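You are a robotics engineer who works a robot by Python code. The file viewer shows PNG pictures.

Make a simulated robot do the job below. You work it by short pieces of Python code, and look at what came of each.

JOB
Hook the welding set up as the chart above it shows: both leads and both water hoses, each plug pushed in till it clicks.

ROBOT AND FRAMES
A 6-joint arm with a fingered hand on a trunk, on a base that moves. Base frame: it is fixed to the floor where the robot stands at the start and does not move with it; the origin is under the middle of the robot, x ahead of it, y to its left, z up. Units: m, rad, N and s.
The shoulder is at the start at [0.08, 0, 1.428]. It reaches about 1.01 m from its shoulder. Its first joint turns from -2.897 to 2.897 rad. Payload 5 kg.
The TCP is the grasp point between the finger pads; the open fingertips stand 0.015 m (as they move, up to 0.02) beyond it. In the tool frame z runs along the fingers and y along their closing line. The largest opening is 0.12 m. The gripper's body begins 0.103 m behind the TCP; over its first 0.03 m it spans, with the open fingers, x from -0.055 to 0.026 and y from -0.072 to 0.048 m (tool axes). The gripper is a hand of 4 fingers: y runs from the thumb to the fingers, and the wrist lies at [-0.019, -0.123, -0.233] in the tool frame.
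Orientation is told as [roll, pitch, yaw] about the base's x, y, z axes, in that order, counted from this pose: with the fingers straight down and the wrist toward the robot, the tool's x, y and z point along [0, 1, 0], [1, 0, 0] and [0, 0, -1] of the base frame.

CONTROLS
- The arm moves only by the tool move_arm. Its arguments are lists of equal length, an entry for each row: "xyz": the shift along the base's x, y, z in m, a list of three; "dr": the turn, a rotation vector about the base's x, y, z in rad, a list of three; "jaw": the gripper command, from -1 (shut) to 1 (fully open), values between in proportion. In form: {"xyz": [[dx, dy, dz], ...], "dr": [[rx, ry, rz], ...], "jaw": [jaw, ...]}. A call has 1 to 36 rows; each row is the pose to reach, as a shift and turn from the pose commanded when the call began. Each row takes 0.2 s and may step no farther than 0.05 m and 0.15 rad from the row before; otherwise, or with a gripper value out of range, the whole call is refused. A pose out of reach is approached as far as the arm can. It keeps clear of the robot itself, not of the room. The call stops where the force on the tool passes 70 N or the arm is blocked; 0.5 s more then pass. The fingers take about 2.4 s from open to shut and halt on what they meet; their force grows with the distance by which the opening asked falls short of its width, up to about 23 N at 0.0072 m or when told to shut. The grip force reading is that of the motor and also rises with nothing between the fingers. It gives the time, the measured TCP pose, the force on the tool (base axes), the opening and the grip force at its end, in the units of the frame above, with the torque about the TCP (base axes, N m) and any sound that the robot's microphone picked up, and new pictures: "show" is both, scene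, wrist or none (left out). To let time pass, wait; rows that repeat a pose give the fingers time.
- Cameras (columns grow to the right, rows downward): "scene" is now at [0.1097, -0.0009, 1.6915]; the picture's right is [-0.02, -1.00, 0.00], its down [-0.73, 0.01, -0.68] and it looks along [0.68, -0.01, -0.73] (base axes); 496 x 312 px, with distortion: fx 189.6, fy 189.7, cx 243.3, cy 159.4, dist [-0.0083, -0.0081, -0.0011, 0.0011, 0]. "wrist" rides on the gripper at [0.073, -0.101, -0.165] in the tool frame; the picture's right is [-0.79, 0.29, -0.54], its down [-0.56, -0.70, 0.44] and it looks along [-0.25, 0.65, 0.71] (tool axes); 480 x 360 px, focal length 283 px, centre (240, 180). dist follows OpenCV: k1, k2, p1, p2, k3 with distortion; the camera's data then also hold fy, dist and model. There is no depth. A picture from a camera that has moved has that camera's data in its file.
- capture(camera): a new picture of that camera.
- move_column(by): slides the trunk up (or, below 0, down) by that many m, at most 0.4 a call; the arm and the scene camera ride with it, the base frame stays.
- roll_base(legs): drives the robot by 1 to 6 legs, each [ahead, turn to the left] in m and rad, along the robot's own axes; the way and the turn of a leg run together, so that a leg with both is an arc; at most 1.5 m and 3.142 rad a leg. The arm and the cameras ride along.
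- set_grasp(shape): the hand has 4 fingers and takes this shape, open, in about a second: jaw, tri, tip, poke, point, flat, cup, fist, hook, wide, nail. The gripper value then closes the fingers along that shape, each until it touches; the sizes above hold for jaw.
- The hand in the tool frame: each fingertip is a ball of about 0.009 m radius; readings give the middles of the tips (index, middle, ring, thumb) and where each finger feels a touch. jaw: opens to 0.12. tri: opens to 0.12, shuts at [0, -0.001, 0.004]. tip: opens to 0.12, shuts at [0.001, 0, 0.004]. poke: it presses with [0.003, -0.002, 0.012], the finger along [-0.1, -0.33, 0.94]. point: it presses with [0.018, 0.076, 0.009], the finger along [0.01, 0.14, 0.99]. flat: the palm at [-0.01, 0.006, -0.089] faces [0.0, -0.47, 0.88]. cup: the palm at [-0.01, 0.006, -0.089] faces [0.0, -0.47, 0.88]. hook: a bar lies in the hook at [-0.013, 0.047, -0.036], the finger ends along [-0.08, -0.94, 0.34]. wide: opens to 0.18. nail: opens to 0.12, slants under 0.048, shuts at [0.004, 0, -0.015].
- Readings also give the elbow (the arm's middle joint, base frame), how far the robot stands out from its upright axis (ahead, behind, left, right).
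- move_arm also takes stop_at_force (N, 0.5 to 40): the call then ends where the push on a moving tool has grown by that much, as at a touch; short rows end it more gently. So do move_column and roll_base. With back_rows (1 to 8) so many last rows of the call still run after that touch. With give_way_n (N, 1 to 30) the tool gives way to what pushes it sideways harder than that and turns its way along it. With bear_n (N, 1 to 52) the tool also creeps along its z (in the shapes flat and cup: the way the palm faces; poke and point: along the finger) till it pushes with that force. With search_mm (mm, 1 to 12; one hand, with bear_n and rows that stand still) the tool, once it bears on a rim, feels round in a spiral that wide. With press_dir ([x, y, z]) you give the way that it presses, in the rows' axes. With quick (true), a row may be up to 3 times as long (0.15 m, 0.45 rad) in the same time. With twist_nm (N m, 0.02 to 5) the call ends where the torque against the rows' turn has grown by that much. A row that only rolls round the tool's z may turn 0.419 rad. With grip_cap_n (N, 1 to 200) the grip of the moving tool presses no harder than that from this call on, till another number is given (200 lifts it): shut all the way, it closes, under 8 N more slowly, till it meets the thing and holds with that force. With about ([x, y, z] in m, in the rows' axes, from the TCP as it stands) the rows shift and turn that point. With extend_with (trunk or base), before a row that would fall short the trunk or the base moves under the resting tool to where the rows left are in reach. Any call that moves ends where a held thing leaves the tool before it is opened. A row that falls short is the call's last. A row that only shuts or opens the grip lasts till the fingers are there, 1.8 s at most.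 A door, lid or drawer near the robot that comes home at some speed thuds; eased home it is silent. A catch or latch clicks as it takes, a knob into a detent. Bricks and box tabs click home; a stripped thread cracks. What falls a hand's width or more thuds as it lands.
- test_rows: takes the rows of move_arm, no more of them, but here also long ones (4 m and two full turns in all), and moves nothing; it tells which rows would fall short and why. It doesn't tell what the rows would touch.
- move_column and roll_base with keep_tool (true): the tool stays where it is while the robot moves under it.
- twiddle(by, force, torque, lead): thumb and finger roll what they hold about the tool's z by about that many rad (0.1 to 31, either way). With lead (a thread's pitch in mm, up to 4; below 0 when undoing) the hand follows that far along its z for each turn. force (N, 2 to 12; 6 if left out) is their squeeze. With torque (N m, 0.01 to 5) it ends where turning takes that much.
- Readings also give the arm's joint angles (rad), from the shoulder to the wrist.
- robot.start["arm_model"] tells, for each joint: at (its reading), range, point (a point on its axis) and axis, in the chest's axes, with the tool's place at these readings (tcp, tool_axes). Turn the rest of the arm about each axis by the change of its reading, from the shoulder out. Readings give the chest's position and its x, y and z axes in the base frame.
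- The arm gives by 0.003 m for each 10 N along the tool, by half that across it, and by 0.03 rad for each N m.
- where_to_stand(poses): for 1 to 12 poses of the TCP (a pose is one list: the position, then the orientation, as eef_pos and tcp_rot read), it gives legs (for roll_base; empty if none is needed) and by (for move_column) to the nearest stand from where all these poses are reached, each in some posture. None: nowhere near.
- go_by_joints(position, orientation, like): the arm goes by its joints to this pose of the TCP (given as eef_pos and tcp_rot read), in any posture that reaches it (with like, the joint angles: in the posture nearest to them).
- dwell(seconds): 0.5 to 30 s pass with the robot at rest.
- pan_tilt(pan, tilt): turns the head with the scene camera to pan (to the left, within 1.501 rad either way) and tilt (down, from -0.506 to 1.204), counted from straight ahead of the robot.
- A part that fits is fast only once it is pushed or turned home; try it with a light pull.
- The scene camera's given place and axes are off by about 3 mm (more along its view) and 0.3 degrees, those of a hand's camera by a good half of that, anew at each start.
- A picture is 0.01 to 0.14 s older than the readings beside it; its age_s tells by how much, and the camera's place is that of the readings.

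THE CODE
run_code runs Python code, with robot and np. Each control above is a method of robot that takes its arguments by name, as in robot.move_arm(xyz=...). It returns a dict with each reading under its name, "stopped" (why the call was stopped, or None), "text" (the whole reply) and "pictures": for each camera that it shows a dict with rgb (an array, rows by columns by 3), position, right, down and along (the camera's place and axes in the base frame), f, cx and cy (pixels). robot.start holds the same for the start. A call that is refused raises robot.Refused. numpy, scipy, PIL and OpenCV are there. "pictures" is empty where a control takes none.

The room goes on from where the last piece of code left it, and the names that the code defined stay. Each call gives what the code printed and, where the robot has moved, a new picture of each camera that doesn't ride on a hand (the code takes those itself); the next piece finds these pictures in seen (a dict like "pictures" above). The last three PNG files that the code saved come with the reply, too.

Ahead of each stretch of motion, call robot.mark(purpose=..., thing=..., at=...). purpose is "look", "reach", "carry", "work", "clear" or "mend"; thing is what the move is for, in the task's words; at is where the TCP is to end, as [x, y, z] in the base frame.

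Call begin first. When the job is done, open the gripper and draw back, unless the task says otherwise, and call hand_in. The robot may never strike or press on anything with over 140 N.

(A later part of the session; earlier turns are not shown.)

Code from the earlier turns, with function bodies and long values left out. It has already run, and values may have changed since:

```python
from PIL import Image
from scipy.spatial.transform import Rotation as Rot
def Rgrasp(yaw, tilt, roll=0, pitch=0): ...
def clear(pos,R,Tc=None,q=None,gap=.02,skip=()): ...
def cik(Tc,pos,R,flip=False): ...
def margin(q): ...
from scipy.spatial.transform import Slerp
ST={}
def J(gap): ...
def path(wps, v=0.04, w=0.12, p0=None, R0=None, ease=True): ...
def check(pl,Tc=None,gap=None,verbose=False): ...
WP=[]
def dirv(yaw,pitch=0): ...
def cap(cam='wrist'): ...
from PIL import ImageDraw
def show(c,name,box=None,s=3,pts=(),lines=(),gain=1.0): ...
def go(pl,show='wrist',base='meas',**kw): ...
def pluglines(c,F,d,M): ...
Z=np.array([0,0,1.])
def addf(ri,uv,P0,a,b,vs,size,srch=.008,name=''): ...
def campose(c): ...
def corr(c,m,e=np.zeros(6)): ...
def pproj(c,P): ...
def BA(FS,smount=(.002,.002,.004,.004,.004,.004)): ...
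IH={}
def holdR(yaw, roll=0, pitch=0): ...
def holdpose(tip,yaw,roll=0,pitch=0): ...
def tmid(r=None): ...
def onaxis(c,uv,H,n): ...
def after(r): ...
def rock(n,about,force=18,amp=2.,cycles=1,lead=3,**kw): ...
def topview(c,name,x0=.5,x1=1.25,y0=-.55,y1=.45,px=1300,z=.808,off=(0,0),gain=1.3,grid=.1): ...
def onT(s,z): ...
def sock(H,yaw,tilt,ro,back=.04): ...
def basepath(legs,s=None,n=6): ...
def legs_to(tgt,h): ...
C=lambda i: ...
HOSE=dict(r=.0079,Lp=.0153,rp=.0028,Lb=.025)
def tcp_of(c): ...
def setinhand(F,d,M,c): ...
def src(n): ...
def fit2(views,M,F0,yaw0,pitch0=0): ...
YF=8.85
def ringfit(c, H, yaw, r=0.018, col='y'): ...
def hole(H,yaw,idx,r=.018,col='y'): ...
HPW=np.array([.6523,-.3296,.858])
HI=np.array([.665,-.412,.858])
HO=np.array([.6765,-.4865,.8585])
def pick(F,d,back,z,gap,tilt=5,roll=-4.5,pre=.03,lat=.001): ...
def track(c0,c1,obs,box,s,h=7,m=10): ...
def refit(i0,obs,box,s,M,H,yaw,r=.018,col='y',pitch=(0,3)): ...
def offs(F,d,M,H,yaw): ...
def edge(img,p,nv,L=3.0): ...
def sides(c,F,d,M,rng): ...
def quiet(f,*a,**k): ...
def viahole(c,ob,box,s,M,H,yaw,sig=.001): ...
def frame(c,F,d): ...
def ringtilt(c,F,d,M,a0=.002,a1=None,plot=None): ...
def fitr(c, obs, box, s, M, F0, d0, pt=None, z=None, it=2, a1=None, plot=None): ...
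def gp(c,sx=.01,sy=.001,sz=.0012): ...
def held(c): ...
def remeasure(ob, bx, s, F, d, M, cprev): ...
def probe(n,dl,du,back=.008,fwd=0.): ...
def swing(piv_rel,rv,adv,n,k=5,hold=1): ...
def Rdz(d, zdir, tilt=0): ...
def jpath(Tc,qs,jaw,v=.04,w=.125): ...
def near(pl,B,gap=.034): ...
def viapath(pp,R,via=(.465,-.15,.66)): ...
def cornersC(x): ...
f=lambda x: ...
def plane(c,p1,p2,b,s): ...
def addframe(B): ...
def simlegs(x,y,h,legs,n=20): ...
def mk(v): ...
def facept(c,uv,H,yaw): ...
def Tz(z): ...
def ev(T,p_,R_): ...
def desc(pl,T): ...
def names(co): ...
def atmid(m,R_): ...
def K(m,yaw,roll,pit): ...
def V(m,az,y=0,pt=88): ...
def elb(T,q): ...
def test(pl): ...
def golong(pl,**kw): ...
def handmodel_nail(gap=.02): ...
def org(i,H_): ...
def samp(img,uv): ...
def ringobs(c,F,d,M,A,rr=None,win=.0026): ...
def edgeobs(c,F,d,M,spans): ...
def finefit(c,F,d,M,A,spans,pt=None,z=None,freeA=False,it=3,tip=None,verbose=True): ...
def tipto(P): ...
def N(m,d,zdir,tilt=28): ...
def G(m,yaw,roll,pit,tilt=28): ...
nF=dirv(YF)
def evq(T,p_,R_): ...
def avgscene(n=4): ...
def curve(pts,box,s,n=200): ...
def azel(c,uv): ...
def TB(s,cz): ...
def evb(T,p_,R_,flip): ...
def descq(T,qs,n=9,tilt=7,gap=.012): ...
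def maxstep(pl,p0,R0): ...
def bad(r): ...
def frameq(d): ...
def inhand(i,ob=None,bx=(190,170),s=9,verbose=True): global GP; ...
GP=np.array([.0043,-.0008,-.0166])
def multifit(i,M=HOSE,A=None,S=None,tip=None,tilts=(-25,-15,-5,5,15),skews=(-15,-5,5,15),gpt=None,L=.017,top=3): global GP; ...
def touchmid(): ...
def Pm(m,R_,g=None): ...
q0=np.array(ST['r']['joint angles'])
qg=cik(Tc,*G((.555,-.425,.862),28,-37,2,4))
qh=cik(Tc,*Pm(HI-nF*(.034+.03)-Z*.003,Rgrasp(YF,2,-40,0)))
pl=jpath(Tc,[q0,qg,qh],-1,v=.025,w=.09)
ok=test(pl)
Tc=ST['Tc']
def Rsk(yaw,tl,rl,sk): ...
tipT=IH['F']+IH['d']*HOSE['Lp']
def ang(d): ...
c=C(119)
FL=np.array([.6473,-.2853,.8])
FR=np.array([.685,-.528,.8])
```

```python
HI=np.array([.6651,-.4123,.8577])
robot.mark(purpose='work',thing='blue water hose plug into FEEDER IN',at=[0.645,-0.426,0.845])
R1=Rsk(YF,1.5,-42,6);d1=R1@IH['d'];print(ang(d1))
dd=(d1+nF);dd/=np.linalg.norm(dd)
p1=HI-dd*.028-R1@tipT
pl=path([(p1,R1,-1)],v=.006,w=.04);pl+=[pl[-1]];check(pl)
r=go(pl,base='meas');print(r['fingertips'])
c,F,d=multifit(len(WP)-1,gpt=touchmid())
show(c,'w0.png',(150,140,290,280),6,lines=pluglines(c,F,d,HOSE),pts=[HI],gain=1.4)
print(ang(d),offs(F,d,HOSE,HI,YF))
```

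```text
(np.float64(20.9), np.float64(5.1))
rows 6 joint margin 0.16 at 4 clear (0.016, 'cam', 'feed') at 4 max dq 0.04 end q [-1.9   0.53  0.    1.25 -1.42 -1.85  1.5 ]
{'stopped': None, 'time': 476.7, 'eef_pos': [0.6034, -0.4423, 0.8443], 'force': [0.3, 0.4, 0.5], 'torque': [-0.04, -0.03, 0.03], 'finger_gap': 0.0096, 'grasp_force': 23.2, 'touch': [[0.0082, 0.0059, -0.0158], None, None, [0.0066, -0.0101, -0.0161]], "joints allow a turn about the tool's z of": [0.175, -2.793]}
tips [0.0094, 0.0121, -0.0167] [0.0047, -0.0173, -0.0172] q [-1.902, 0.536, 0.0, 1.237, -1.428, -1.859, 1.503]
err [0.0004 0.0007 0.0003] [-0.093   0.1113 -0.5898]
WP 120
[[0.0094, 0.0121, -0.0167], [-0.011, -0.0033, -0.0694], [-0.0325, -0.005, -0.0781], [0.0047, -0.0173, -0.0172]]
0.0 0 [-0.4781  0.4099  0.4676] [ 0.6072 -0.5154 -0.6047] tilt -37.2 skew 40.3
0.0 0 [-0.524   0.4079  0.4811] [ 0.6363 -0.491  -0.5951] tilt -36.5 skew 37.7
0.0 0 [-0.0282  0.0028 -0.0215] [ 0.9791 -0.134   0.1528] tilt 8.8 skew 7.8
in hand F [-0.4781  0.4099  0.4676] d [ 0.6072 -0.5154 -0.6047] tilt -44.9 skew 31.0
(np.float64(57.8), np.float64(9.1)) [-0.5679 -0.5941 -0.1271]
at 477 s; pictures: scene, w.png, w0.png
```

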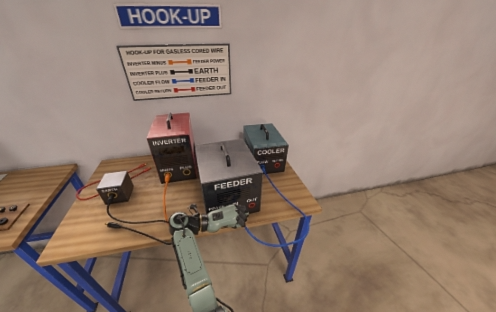

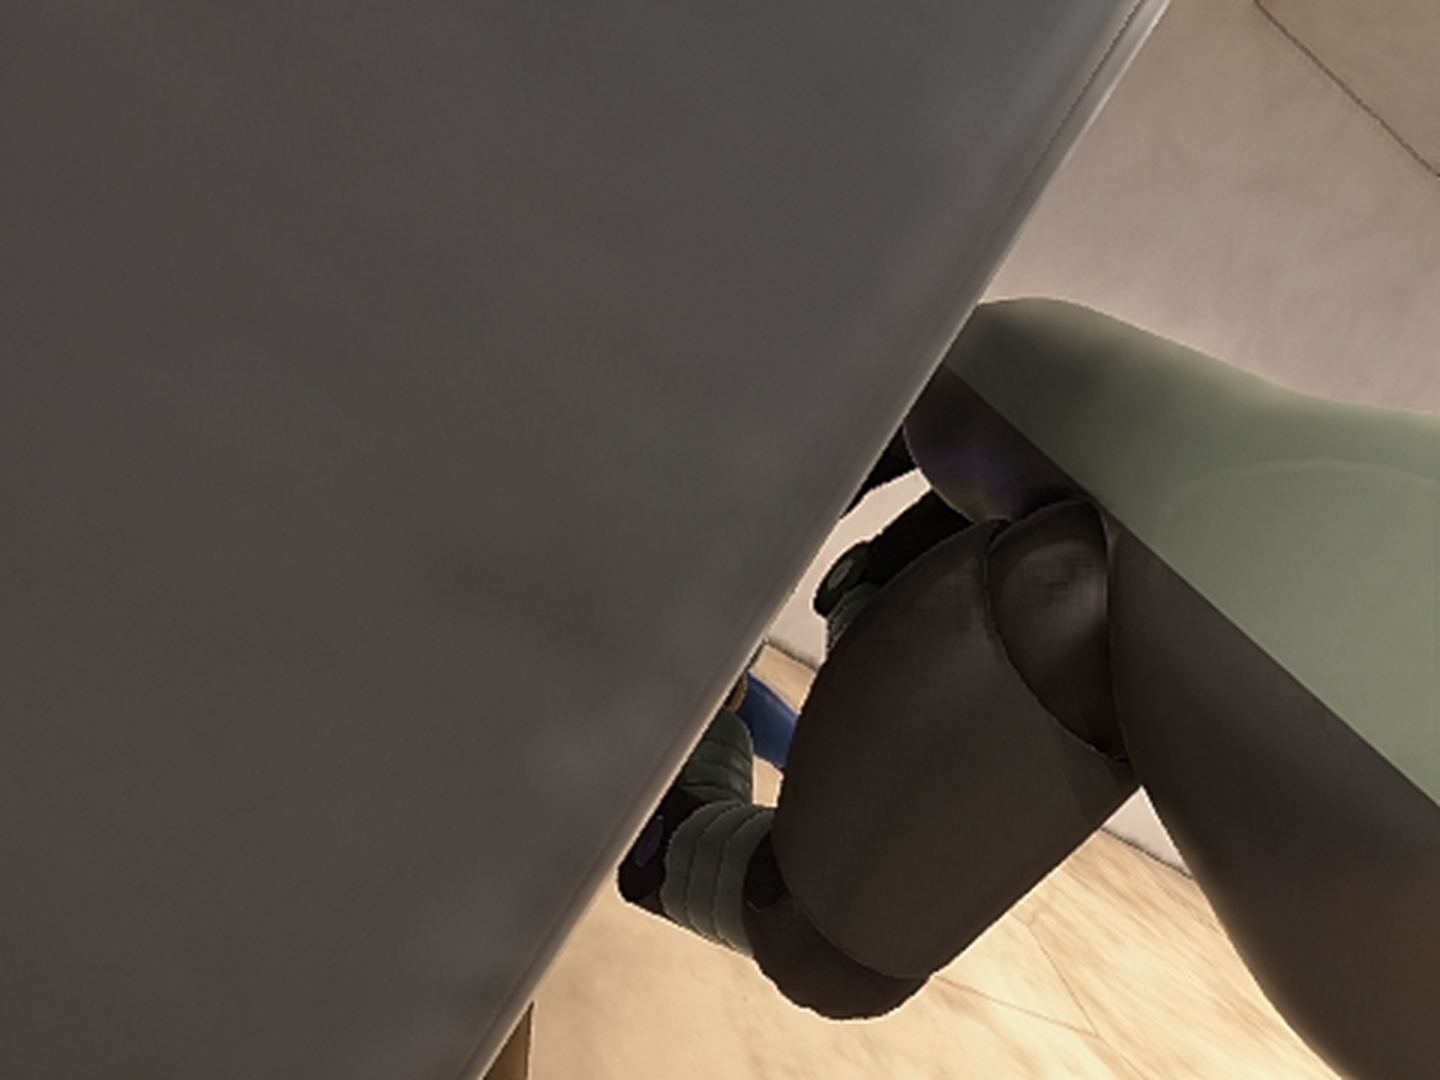

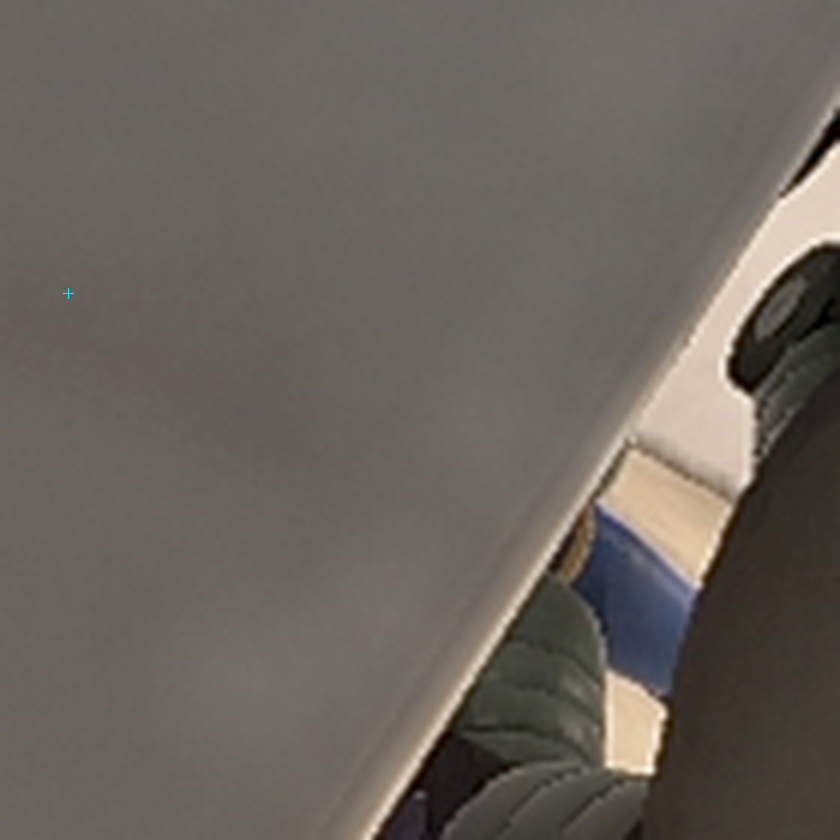

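```python
IH.update(F=np.array([.024,-.0061,-.0175]),d=np.array([.964,-.1959,-.1797]),M=HOSE)
def two(i,j,box,s=10,name='w0.png',gain=1.3):
    ims=[]
    for k in(i,j):
        a=(255*(WP[k]['rgb']/255.)**(1/gain)).astype(np.uint8);im=Image.fromarray(a).crop(box).resize(((box[2]-box[0])*s,(box[3]-box[1])*s),Image.BICUBIC)
        d=ImageDraw.Draw(im)
        for x in range(0,im.width,50): 
            for y in range(0,im.height,50): d.point((x,y),fill=(0,255,0));d.point((x+1,y),fill=(0,255,0));d.point((x,y+1),fill=(0,255,0))
        ims.append(im)
    o=Image.new('RGB',(ims[0].width*2,ims[0].height));o.paste(ims[0],(0,0));o.paste(ims[1],(ims[0].width,0));o.save(name)
two(119,120,(215,205,280,280))
```

```text
at 477 s; pictures: w0.png
```

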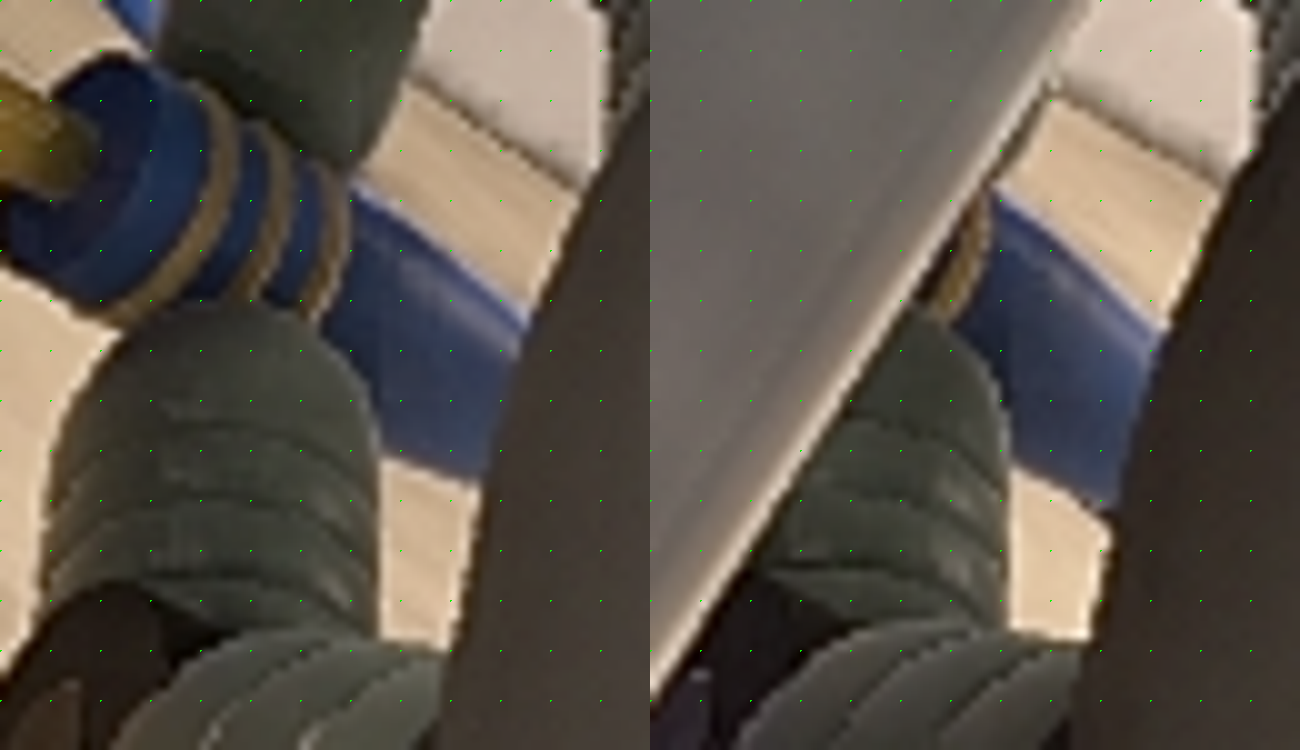

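```python
def dtool(t,sk): t,sk=np.radians([t,sk]);return np.array([np.cos(t)*np.cos(sk),-np.cos(t)*np.sin(sk),np.sin(t)])
IH.update(d=dtool(-10.4,7.6));IH['F']=np.array([.0071,-.0026,-.0146])+.01815*IH['d']
tipT=IH['F']+IH['d']*HOSE['Lp'];R1=ST['cR'];d1=R1@IH['d'];print(ang(d1),tipT)
eo=ST['p']-ST['cp'];Rm=ST['R']
def tipnow(): return ST['p']+ST['R']@tipT
def rel(P,H,yaw): v=P-H;n=dirv(yaw);return np.array([v@n,v@np.cross(Z,n),v[2]]).round(4)
print(rel(tipnow(),HI,YF))
t0=tipnow();pl=[]
for s_ in(.022,.016,.011,.007,.004,.0015,-.001,-.003,-.005,-.005,-.005):
    pl.append((ST['cp']+(HI-d1*s_-t0),R1,-1))
check(pl)
r=go(pl,base='cmd',show='none',stop_at_force=6);print(r['text']);print(rel(tipnow(),HI,YF))
```

```text
(np.float64(18.0), np.float64(7.8)) [ 0.039  -0.0069 -0.0205]
[-0.0264 -0.0041  0.0007]
rows 11 joint margin 0.16 at 0 clear (0.006, 'thumb', 'feed') at 8 max dq 0.03 end q [-1.9   0.62  0.    1.08 -1.4  -1.84  1.57]
{'stopped': None, 'time': 479.1, 'eef_pos': [0.6326, -0.4343, 0.8444], 'force': [-3.9, -0.1, -0.6], 'mean force': [-2.92, -0.33, -1.39], 'torque': [0.01, -0.07, 0.07], 'finger_gap': 0.0099, 'grasp_force': 23.5, 'touch': [[0.0077, 0.0062, -0.0159], None, None, [0.0076, -0.0101, -0.0157]], "joints allow a turn about the tool's z of": [0.349, -3.142]}
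tips [0.0094, 0.0121, -0.0167] [0.0052, -0.0167, -0.0175] q [-1.899, 0.628, 0.0, 1.075, -1.407, -1.845, 1.574]
err [-0.0006 -0.0009  0.0004] [-0.0932  0.1112 -0.4752]
time: 479.1
eef_pos: [0.6326, -0.4343, 0.8444]
tcp_rot: [0.117, -0.727, -1.563]
force: [-3.9, -0.1, -0.6]
mean force: [-2.92, -0.33, -1.39]
torque: [0.01, -0.07, 0.07]
finger_gap: 0.0099
grasp_force: 23.5
shape: nail
fingertips: [[0.0094, 0.0121, -0.0167], [-0.011, -0.0033, -0.0694], [-0.0325, -0.005, -0.0781], [0.0052, -0.0167, -0.0175]]
touch: [[0.0077, 0.0062, -0.0159], -, -, [0.0076, -0.0101, -0.0157]]
joint angles: [-1.899, 0.628, 0.0, 1.075, -1.407, -1.845, 1.574]
elbow: [0.2626, -0.3077, 0.9263]
joints allow a turn about the tool's z of: [0.349, -3.142]
trunk travel left (down, up): [-0.513, 0.327]
robot x, y, heading: [0.0074, -0.3258, -1.543]
stands out: [0.296, 0.296, 0.695, 0.338]
chest position: [0.0072, -0.3244, 1.2343]
chest axes: [[0.0289, -0.9996, 0.0], [0.9996, 0.0289, -0.0001], [0.0001, 0.0, 1.0]]
head pan, tilt: [1.4, 0.599]
[ 0.0036 -0.0006  0.0008]
at 479 s; pictures: scene
```

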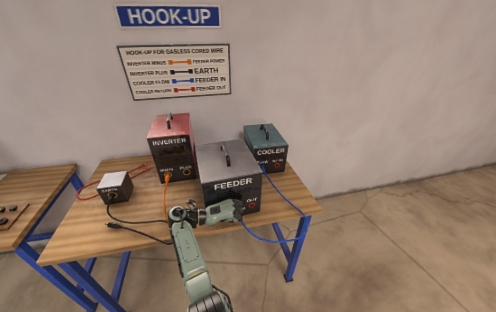

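```python
PV=np.array([.0065,-.0022,-.0148])
print(rel(ST['p']+ST['R']@PV,HI,YF))
R2=Rsk(YF,8,-42,0);m0=ST['p']+ST['R']@PV
m2=HI-nF*(.0328-.008)
sl=Slerp([0,1],Rot.from_matrix([ST['R'],R2]));pl=[]
for t in np.linspace(0,1,9)[1:]:
    R_=sl(t).as_matrix();tt=min(1,t*1.4);m=m0+(m2-m0)*tt
    pl.append((m-R_@PV,R_,-1))
pl+=[pl[-1]]*2;check(pl)
r=go(pl,show='none',stop_at_force=12);print(r['text']);print(rel(ST['p']+ST['R']@PV,HI,YF))
```

```text
[-0.0291 -0.0056 -0.0032]
rows 10 joint margin 0.18 at 0 clear (0.006, 'thumb', 'feed') at 0 max dq 0.02 end q [-1.91  0.53  0.    1.25 -1.41 -1.71  1.49]
{'stopped': None, 'time': 481.6, 'eef_pos': [0.6373, -0.4293, 0.8462], 'force': [-2.7, -1.5, -0.9], 'mean force': [-3.96, -1.93, -1.39], 'torque': [-0.05, 0.06, 0.01], 'finger_gap': 0.0083, 'grasp_force': 22.7, 'touch': [[0.0059, 0.0053, -0.0155], None, None, [0.0069, -0.009, -0.0144]], "joints allow a turn about the tool's z of": [0.524, -3.142]}
tips [0.0051, 0.012, -0.0148] [0.008, -0.0159, -0.0172] q [-1.911, 0.522, 0.0, 1.258, -1.41, -1.705, 1.489]
err [-0.0008 -0.0006 -0.0014] [-0.089  -0.1591  0.0914]
time: 481.6
eef_pos: [0.6373, -0.4293, 0.8462]
tcp_rot: [0.143, -0.735, -1.417]
force: [-2.7, -1.5, -0.9]
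mean force: [-3.96, -1.93, -1.39]
torque: [-0.05, 0.06, 0.01]
finger_gap: 0.0083
grasp_force: 22.7
shape: nail
fingertips: [[0.0051, 0.012, -0.0148], [-0.011, -0.0033, -0.0694], [-0.0325, -0.005, -0.0781], [0.008, -0.0159, -0.0172]]
touch: [[0.0059, 0.0053, -0.0155], -, -, [0.0069, -0.009, -0.0144]]
joint angles: [-1.911, 0.522, 0.0, 1.258, -1.41, -1.705, 1.489]
elbow: [0.232, -0.319, 0.899]
joints allow a turn about the tool's z of: [0.524, -3.142]
trunk travel left (down, up): [-0.513, 0.327]
robot x, y, heading: [0.0074, -0.3258, -1.543]
stands out: [0.296, 0.296, 0.663, 0.338]
chest position: [0.0071, -0.3246, 1.2343]
chest axes: [[0.029, -0.9996, -0.0001], [0.9996, 0.029, 0.0], [0.0, -0.0001, 1.0]]
head pan, tilt: [1.4, 0.599]
[-0.0258 -0.0004 -0.0014]
at 482 s; pictures: scene
```

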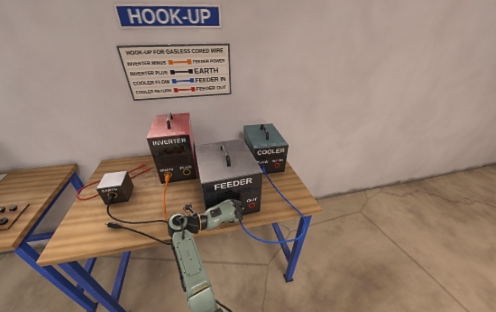

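```python
p0=ST['cp'].copy();R2=ST['cR']
pl=[(p0+nF*s_,R2,-1) for s_ in(.002,.004,.006,.008,.010,.012,.014,.016,.016)];check(pl)
r=go(pl,base='cmd',show='none',stop_at_force=17);print(r['text']);print(rel(ST['p']+ST['R']@PV,HI,YF))
```

```text
rows 9 joint margin 0.30 at 0 clear (-0.003, 'knuck', 'feed') at 7 max dq 0.01 end q [-1.91  0.57  0.    1.17 -1.4  -1.7   1.52]
{'stopped': "stopped in row 9: the force on the tool changed by as much as was asked; the commanded pose now lies on the row's line, as far along as the tool got", 'time': 484.3, 'eef_pos': [0.6482, -0.4286, 0.849], 'force': [-8.8, -1.3, 2.3], 'torque': [0.11, -0.18, 0.0], 'finger_gap': 0.0089, 'grasp_force': 23.2, 'touch': [[0.0095, 0.0067, -0.0154], None, None, [0.0005, -0.0076, -0.0154]], "joints allow a turn about the tool's z of": [0.698, -3.142], 'stopped in row 9': "the force on the tool changed by as much as was asked; the commanded pose now lies on the row's line, as far along as the tool got"}
tips [0.0091, 0.0123, -0.0145] [-0.0005, -0.0149, -0.0184] q [-1.906, 0.557, 0.0, 1.206, -1.408, -1.703, 1.525]
err [-0.0057 -0.0024  0.0014] [ 0.1093 -1.1612 -0.4777]
time: 484.3
eef_pos: [0.6482, -0.4286, 0.849]
tcp_rot: [0.167, -0.734, -1.443]
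force: [-8.8, -1.3, 2.3]
torque: [0.11, -0.18, 0.0]
finger_gap: 0.0089
grasp_force: 23.2
shape: nail
fingertips: [[0.0091, 0.0123, -0.0145], [-0.011, -0.0033, -0.0694], [-0.0325, -0.005, -0.0781], [-0.0005, -0.0149, -0.0184]]
touch: [[0.0095, 0.0067, -0.0154], -, -, [0.0005, -0.0076, -0.0154]]
joint angles: [-1.906, 0.557, 0.0, 1.206, -1.408, -1.703, 1.525]
elbow: [0.2446, -0.3175, 0.9089]
joints allow a turn about the tool's z of: [0.698, -3.142]
trunk travel left (down, up): [-0.513, 0.327]
robot x, y, heading: [0.0074, -0.3258, -1.543]
stands out: [0.296, 0.296, 0.675, 0.338]
chest position: [0.0067, -0.3243, 1.2339]
chest axes: [[0.0293, -0.9996, -0.0002], [0.9996, 0.0293, 0.0013], [-0.0012, -0.0003, 1.0]]
head pan, tilt: [1.4, 0.599]
stopped in row 9: the force on the tool changed by as much as was asked; the commanded pose now lies on the row's line, as far along as the tool got
[-0.0149 -0.0015  0.0015]
at 484 s; pictures: scene
```

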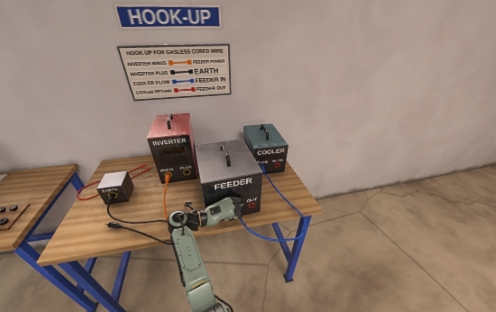

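```python
c=cap();show(c,'w.png',s=2,gain=1.4)
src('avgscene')
cs=avgscene();show(cs,'s.png',(190,180,280,250),12,pts=[HI],gain=1.3)
F_=[];T_=[]
for i in range(6):
    r_=robot.capture(camera='scene');F_.append(r_.get('force'));T_.append(r_.get('torque'))
print(F_,T_,r_.keys())
```

```text
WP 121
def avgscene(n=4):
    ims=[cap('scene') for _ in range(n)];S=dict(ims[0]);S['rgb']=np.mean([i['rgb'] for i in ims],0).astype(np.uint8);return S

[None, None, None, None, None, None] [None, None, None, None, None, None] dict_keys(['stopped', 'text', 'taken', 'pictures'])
at 484 s; pictures: w.png, s.png
```

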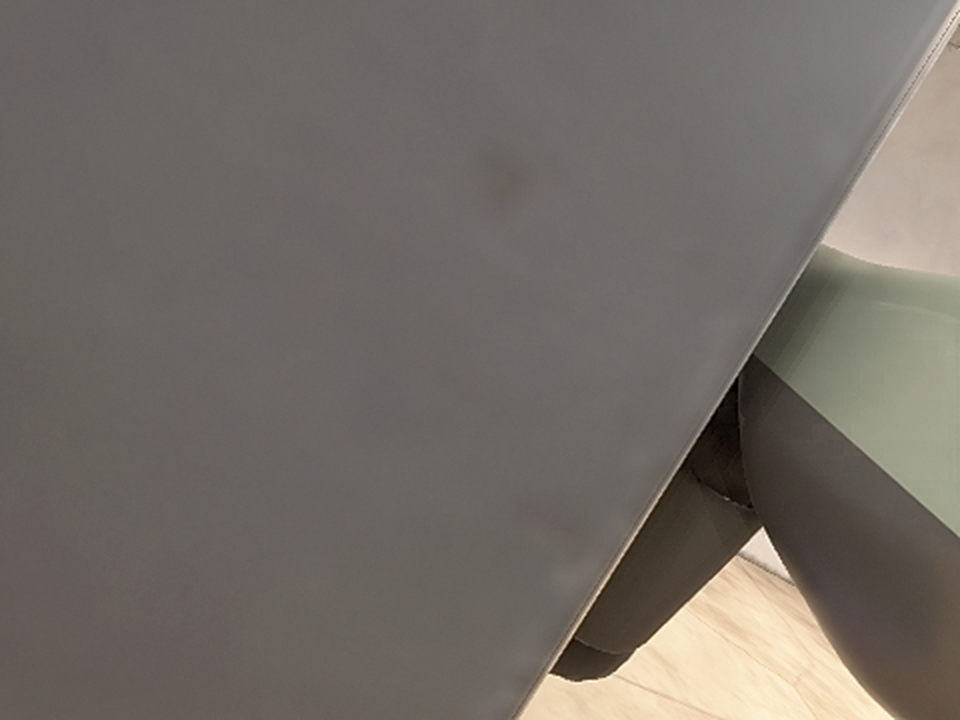

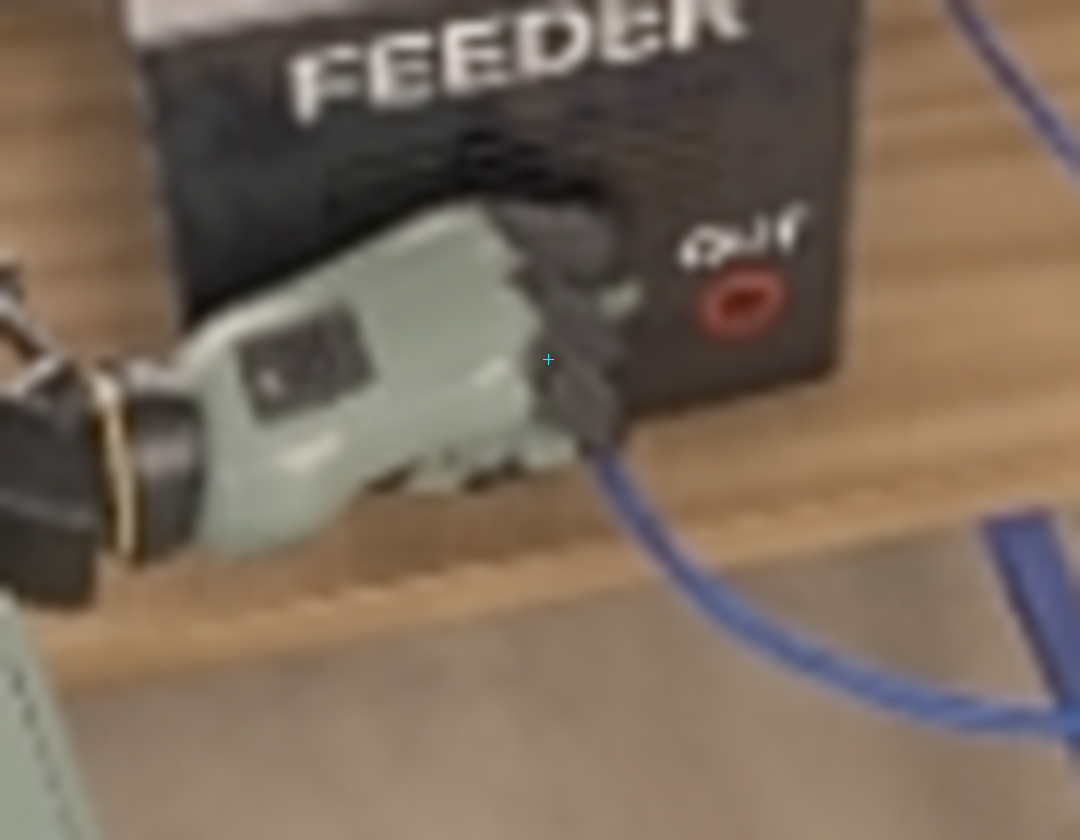

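```python
m=ST['p']+ST['R']@np.array([.005,-.0005,-.0154])
L=[[HI,HI-nF*.045]]
for t,sk in((-55,20),(-30,30),(50,20)):
    d_=ST['R']@dtool(t,sk);L.append([m,m-d_*.04]);print(t,sk,ang(d_),rel(m+d_*.033,HI,YF))
show(cs,'s.png',(200,190,320,270),10,pts=[HI,m],lines=L,gain=1.3)
print(ST['R'].round(2))
```

```text
-55 20 (np.float64(69.4), np.float64(32.3)) [-0.0028  0.0218  0.0205]
-30 30 (np.float64(55.6), np.float64(9.7)) [0.0058 0.0212 0.0084]
50 20 (np.float64(-13.5), np.float64(-39.3)) [ 0.0071 -0.0122 -0.0181]
[[ 0.96  0.09  0.25]
 [ 0.24 -0.74 -0.63]
 [ 0.12  0.67 -0.73]]
at 484 s; pictures: s.png
```

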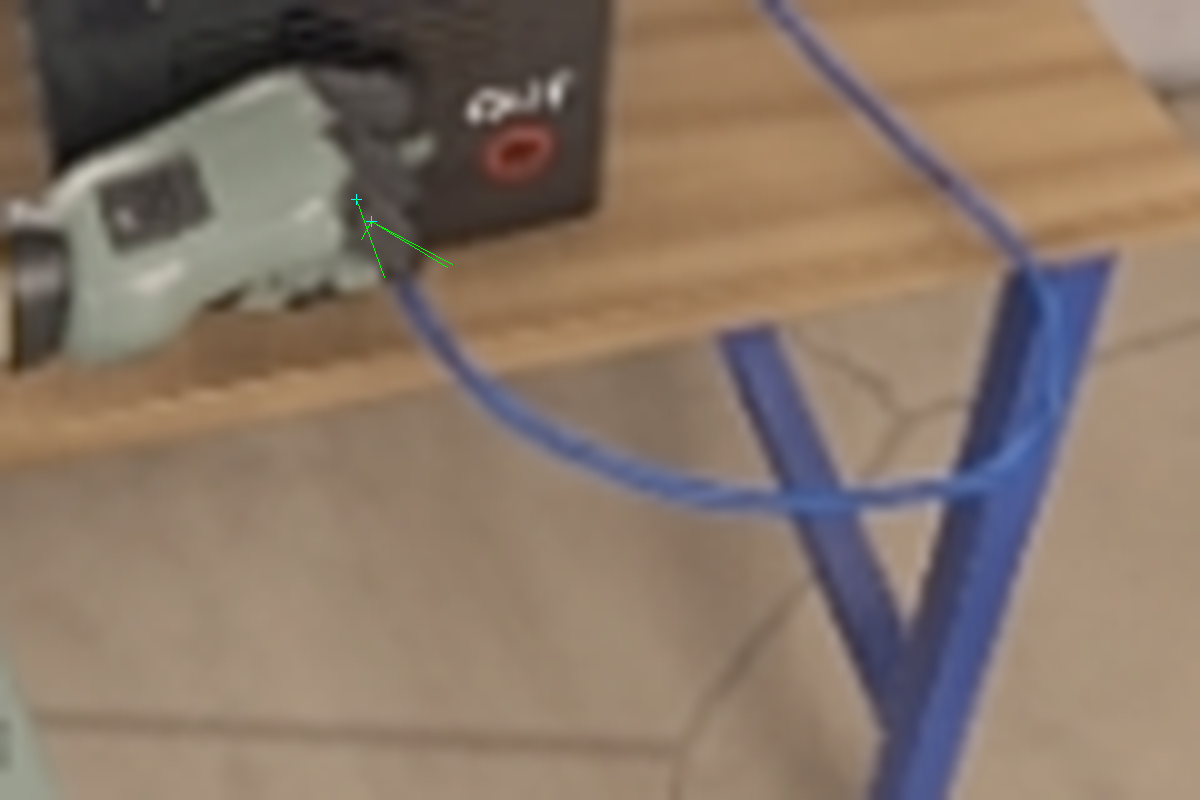

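```python
robot.mark(purpose='mend',thing='blue water hose plug in FEEDER IN: regrip on its tail',at=[0.636,-0.428,0.846])
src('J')
GN=np.array([.004,-.001,-.016])
R3=Rsk(YF,10,-42,0);p3,_=Pm(HI-nF*.031,R3,GN)
jo=J(.024)
pl=[(ST['p'],ST['R'],jo)]*2+path([(p3,R3,jo)],v=.006,w=.03)
pl=[(p,R_,jo) for p,R_,_ in pl]+[(p3,R3,jo)];check(pl)
r=go(pl,show='none');print(r['text'])
cs=avgscene();show(cs,'s.png',(200,190,320,270),10,pts=[HI,HO],lines=[[HI,HI-nF*.045]],gain=1.3)
```

```text
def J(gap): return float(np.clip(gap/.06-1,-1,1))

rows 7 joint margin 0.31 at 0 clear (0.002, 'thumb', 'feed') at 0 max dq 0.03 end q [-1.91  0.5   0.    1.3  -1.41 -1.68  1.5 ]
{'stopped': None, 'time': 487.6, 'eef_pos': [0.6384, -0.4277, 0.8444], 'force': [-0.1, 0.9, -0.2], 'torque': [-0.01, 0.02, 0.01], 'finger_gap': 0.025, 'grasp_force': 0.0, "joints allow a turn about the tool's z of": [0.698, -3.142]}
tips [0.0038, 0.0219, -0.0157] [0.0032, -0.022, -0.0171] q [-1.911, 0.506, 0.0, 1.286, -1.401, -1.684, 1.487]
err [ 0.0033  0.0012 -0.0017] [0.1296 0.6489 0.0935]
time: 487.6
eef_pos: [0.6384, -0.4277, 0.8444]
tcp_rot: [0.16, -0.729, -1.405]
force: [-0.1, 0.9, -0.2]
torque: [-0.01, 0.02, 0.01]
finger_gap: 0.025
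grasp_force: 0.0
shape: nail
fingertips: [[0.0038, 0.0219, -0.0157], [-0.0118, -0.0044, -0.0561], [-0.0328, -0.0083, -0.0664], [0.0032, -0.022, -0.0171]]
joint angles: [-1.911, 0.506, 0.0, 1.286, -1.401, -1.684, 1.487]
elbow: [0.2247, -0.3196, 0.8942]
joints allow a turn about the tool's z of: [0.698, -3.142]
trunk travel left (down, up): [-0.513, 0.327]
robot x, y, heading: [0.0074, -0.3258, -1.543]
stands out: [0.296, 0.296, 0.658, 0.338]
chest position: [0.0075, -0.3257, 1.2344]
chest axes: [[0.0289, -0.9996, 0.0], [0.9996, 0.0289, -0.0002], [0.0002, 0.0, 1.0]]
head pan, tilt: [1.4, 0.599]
at 488 s; pictures: scene, s.png
```

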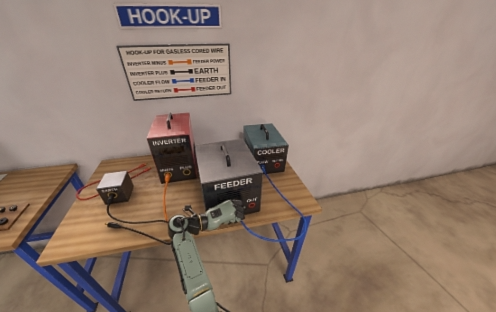

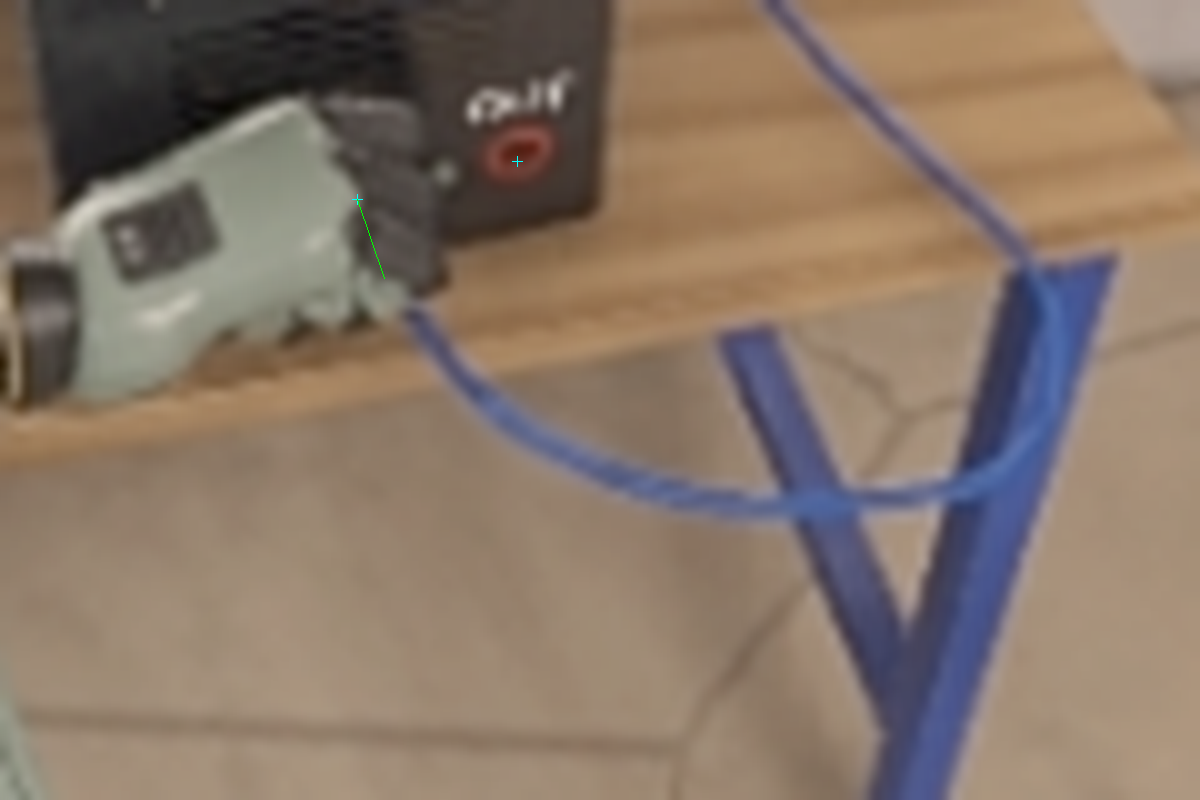

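```python
pl=[(p3,R3,jo),(p3,R3,-1),(p3,R3,-1),(p3,R3,-1)]
r=go(pl,show='none');print(r['text']);print(rel(ST['p']+ST['R']@GN,HI,YF))
```

```text
{'stopped': None, 'time': 489.5, 'eef_pos': [0.634, -0.4311, 0.846], 'force': [-0.6, -0.6, 0.7], 'mean force': [-0.08, -0.58, 0.35], 'torque': [-0.01, 0.0, -0.04], 'finger_gap': 0.0114, 'grasp_force': 23.1, 'touch': [[0.0043, 0.0096, -0.0146], None, None, [0.0027, -0.0065, -0.0165]], "joints allow a turn about the tool's z of": [0.524, -3.142]}
tips [0.0056, 0.015, -0.0148] [0.0032, -0.0147, -0.0168] q [-1.913, 0.492, 0.0, 1.302, -1.415, -1.684, 1.492]
err [-0.0011 -0.0022 -0.0001] [-0.341  -0.0301 -0.0586]
time: 489.5
eef_pos: [0.634, -0.4311, 0.846]
tcp_rot: [0.174, -0.739, -1.417]
force: [-0.6, -0.6, 0.7]
mean force: [-0.08, -0.58, 0.35]
torque: [-0.01, 0.0, -0.04]
finger_gap: 0.0114
grasp_force: 23.1
shape: nail
fingertips: [[0.0056, 0.015, -0.0148], [-0.011, -0.0043, -0.0625], [-0.0329, -0.0075, -0.0712], [0.0032, -0.0147, -0.0168]]
touch: [[0.0043, 0.0096, -0.0146], -, -, [0.0027, -0.0065, -0.0165]]
joint angles: [-1.913, 0.492, 0.0, 1.302, -1.415, -1.684, 1.492]
elbow: [0.22, -0.3214, 0.8968]
joints allow a turn about the tool's z of: [0.524, -3.142]
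trunk travel left (down, up): [-0.513, 0.327]
robot x, y, heading: [0.0074, -0.3258, -1.543]
stands out: [0.296, 0.296, 0.654, 0.338]
chest position: [0.0074, -0.3258, 1.2344]
chest axes: [[0.0288, -0.9996, 0.0], [0.9996, 0.0288, -0.0002], [0.0002, 0.0, 1.0]]
head pan, tilt: [1.4, 0.599]
[-0.0324 -0.002  -0.0002]
at 489 s; pictures: scene
```

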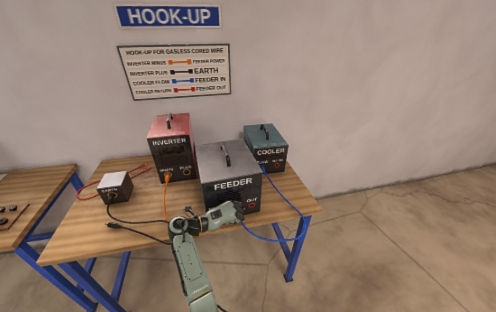

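```python
robot.mark(purpose='work',thing='blue water hose plug into FEEDER IN',at=list(map(float,ST['p']+nF*.012)))
p0=ST['cp'].copy();R2=ST['cR']
pl=[(p0+nF*s_,R2,-1) for s_ in(.002,.004,.006,.008,.010,.012,.014,.016,.016,.016)];check(pl)
r=go(pl,base='cmd',show='none',stop_at_force=24);print(r['text']);print(rel(ST['p']+ST['R']@GN,HI,YF))
```

```text
rows 10 joint margin 0.32 at 0 clear (0.001, 'knuck', 'feed') at 7 max dq 0.01 end q [-1.91  0.54  0.    1.22 -1.4  -1.67  1.53]
{'stopped': None, 'time': 491.6, 'eef_pos': [0.6437, -0.4279, 0.8483], 'force': [-17.4, -2.1, 2.3], 'mean force': [-17.67, -1.54, 2.4], 'torque': [0.04, -0.27, 0.1], 'finger_gap': 0.0111, 'grasp_force': 23.3, 'touch': [[0.0045, 0.0087, -0.0155], None, None, [0.0, -0.0062, -0.0172]], "joints allow a turn about the tool's z of": [0.698, -3.142]}
tips [0.0056, 0.015, -0.0148] [0.0, -0.0126, -0.0172] q [-1.911, 0.524, 0.0, 1.246, -1.414, -1.679, 1.52]
err [-0.0072 -0.0015  0.0022] [-0.4599 -0.3904 -0.0942]
time: 491.6
eef_pos: [0.6437, -0.4279, 0.8483]
tcp_rot: [0.182, -0.742, -1.423]
force: [-17.4, -2.1, 2.3]
mean force: [-17.67, -1.54, 2.4]
torque: [0.04, -0.27, 0.1]
finger_gap: 0.0111
grasp_force: 23.3
shape: nail
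fingertips: [[0.0056, 0.015, -0.0148], [-0.011, -0.0032, -0.0693], [-0.0335, -0.0066, -0.077], [0.0, -0.0126, -0.0172]]
touch: [[0.0045, 0.0087, -0.0155], -, -, [0.0, -0.0062, -0.0172]]
joint angles: [-1.911, 0.524, 0.0, 1.246, -1.414, -1.679, 1.52]
elbow: [0.2256, -0.3188, 0.9001]
joints allow a turn about the tool's z of: [0.698, -3.142]
trunk travel left (down, up): [-0.513, 0.327]
robot x, y, heading: [0.0074, -0.3258, -1.543]
stands out: [0.296, 0.296, 0.664, 0.338]
chest position: [0.0055, -0.3237, 1.2342]
chest axes: [[0.029, -0.9996, 0.0], [0.9996, 0.029, 0.0018], [-0.0018, 0.0, 1.0]]
head pan, tilt: [1.4, 0.599]
[-0.0224 -0.0003  0.0021]
at 492 s; pictures: scene
```

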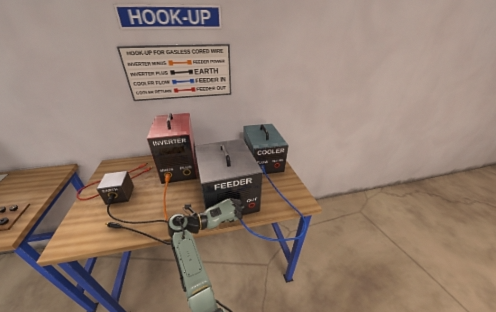

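```python
p0=ST['cp'].copy();R2=ST['cR']
pl=[(p0+nF*s_,R2,-1) for s_ in(.0015,.003,.0045,.006,.006,.006)]
r=go(pl,base='cmd',show='none',stop_at_force=14);print(r['text']);print(rel(ST['p']+ST['R']@GN,HI,YF))
```

```text
{'stopped': None, 'time': 493.0, 'eef_pos': [0.6482, -0.4263, 0.8486], 'force': [-18.3, -0.1, 2.5], 'mean force': [-18.55, -1.02, 3.9], 'torque': [0.08, -0.26, 0.07], 'finger_gap': 0.0112, 'grasp_force': 22.6, 'touch': [[0.0039, 0.0092, -0.0146], None, None, [-0.0003, -0.0055, -0.0172]], "joints allow a turn about the tool's z of": [0.698, -3.316]}
tips [0.0056, 0.015, -0.0148] [-0.001, -0.0131, -0.018] q [-1.909, 0.539, 0.0, 1.222, -1.414, -1.676, 1.531]
err [-0.0087 -0.0008  0.0025] [-0.4599 -0.3904 -0.0942]
time: 493.0
eef_pos: [0.6482, -0.4263, 0.8486]
tcp_rot: [0.182, -0.742, -1.423]
force: [-18.3, -0.1, 2.5]
mean force: [-18.55, -1.02, 3.9]
torque: [0.08, -0.26, 0.07]
finger_gap: 0.0112
grasp_force: 22.6
shape: nail
fingertips: [[0.0056, 0.015, -0.0148], [-0.011, -0.0032, -0.0693], [-0.0335, -0.0066, -0.077], [-0.001, -0.0131, -0.018]]
touch: [[0.0039, 0.0092, -0.0146], -, -, [-0.0003, -0.0055, -0.0172]]
joint angles: [-1.909, 0.539, 0.0, 1.222, -1.414, -1.676, 1.531]
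elbow: [0.2355, -0.3162, 0.9055]
joints allow a turn about the tool's z of: [0.698, -3.316]
trunk travel left (down, up): [-0.513, 0.327]
robot x, y, heading: [0.0074, -0.3258, -1.543]
stands out: [0.296, 0.296, 0.669, 0.338]
chest position: [0.0053, -0.3245, 1.2329]
chest axes: [[0.0289, -0.9996, 0.0], [0.9996, 0.0289, 0.0023], [-0.0023, -0.0001, 1.0]]
head pan, tilt: [1.4, 0.599]
[-0.0177  0.0006  0.0024]
at 493 s; pictures: scene
```

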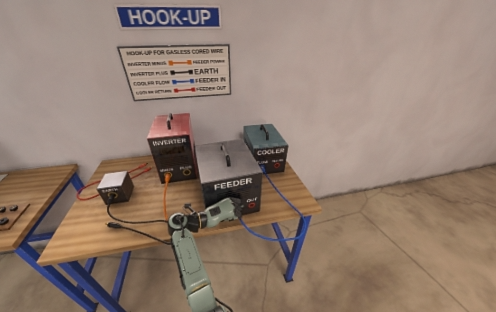

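```python
robot.mark(purpose='mend',thing='blue water hose plug in FEEDER IN: regrip further back on its tail',at=[0.626,-0.43,0.846])
p0=ST['cp'].copy();R2=ST['cR']
R4=Rsk(YF,19,-42,0);p4,_=Pm(HI-nF*.042-np.cross(Z,nF)*.002,R4,GN)
pl=[(p0-nF*.004,R2,-1),(p0-nF*.008,R2,-1),(p0-nF*.008,R2,jo)]
r=go(pl,base='cmd',show='none')
pl=path([(p4,R4,jo)],v=.008,w=.04);pl+=[pl[-1]];check(pl)
r=go(pl);print(r['text'])
c=C(len(WP)-1)
show(c,'w0.png',(150,140,290,280),6,pts=[HI],lines=[[HI,HI-nF*.045]],gain=1.5)
```

```text
{'stopped': None, 'time': 494.9, 'eef_pos': [0.6481, -0.4269, 0.8472], 'force': [0.1, 0.6, -0.1], 'torque': [-0.01, 0.0, 0.01], 'finger_gap': 0.0253, 'grasp_force': 0.0, "joints allow a turn about the tool's z of": [0.698, -3.142]}
tips [0.0043, 0.0218, -0.0151] [0.0026, -0.0221, -0.0172] q [-1.909, 0.531, 0.0, 1.236, -1.412, -1.676, 1.518]
err [-0.0009 -0.0002  0.0011] [-0.3541  0.0535 -0.021 ]
rows 7 joint margin 0.34 at 0 clear (0.007, 'knuck', 'feed') at 0 max dq 0.05 end q [-1.91  0.37  0.    1.47 -1.4  -1.56  1.54]
{'stopped': None, 'time': 496.5, 'eef_pos': [0.6264, -0.4313, 0.8456], 'force': [-0.8, 0.4, 0.1], 'torque': [0.03, 0.04, 0.01], 'finger_gap': 0.0251, 'grasp_force': 0.0, "joints allow a turn about the tool's z of": [0.873, -3.142]}
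tips [0.0043, 0.0218, -0.0151] [0.0026, -0.0221, -0.0172] q [-1.913, 0.375, 0.0, 1.468, -1.403, -1.567, 1.55]
err [-0.0007  0.0008 -0.0006] [ 0.2888 -0.3612 -0.0801]
WP 122
time: 496.5
eef_pos: [0.6264, -0.4313, 0.8456]
tcp_rot: [0.341, -0.729, -1.424]
force: [-0.8, 0.4, 0.1]
torque: [0.03, 0.04, 0.01]
finger_gap: 0.0251
grasp_force: 0.0
shape: nail
fingertips: [[0.0043, 0.0218, -0.0151], [-0.0103, -0.0038, -0.0564], [-0.0327, -0.008, -0.0651], [0.0026, -0.0221, -0.0172]]
joint angles: [-1.913, 0.375, 0.0, 1.468, -1.403, -1.567, 1.55]
elbow: [0.184, -0.3369, 0.8677]
joints allow a turn about the tool's z of: [0.873, -3.142]
trunk travel left (down, up): [-0.513, 0.327]
robot x, y, heading: [0.0074, -0.3258, -1.543]
stands out: [0.296, 0.296, 0.627, 0.338]
chest position: [0.009, -0.3237, 1.2341]
chest axes: [[0.0289, -0.9996, 0.0001], [0.9996, 0.0289, -0.0002], [0.0002, 0.0001, 1.0]]
head pan, tilt: [1.4, 0.599]
at 497 s; pictures: scene, w.png, w0.png
```

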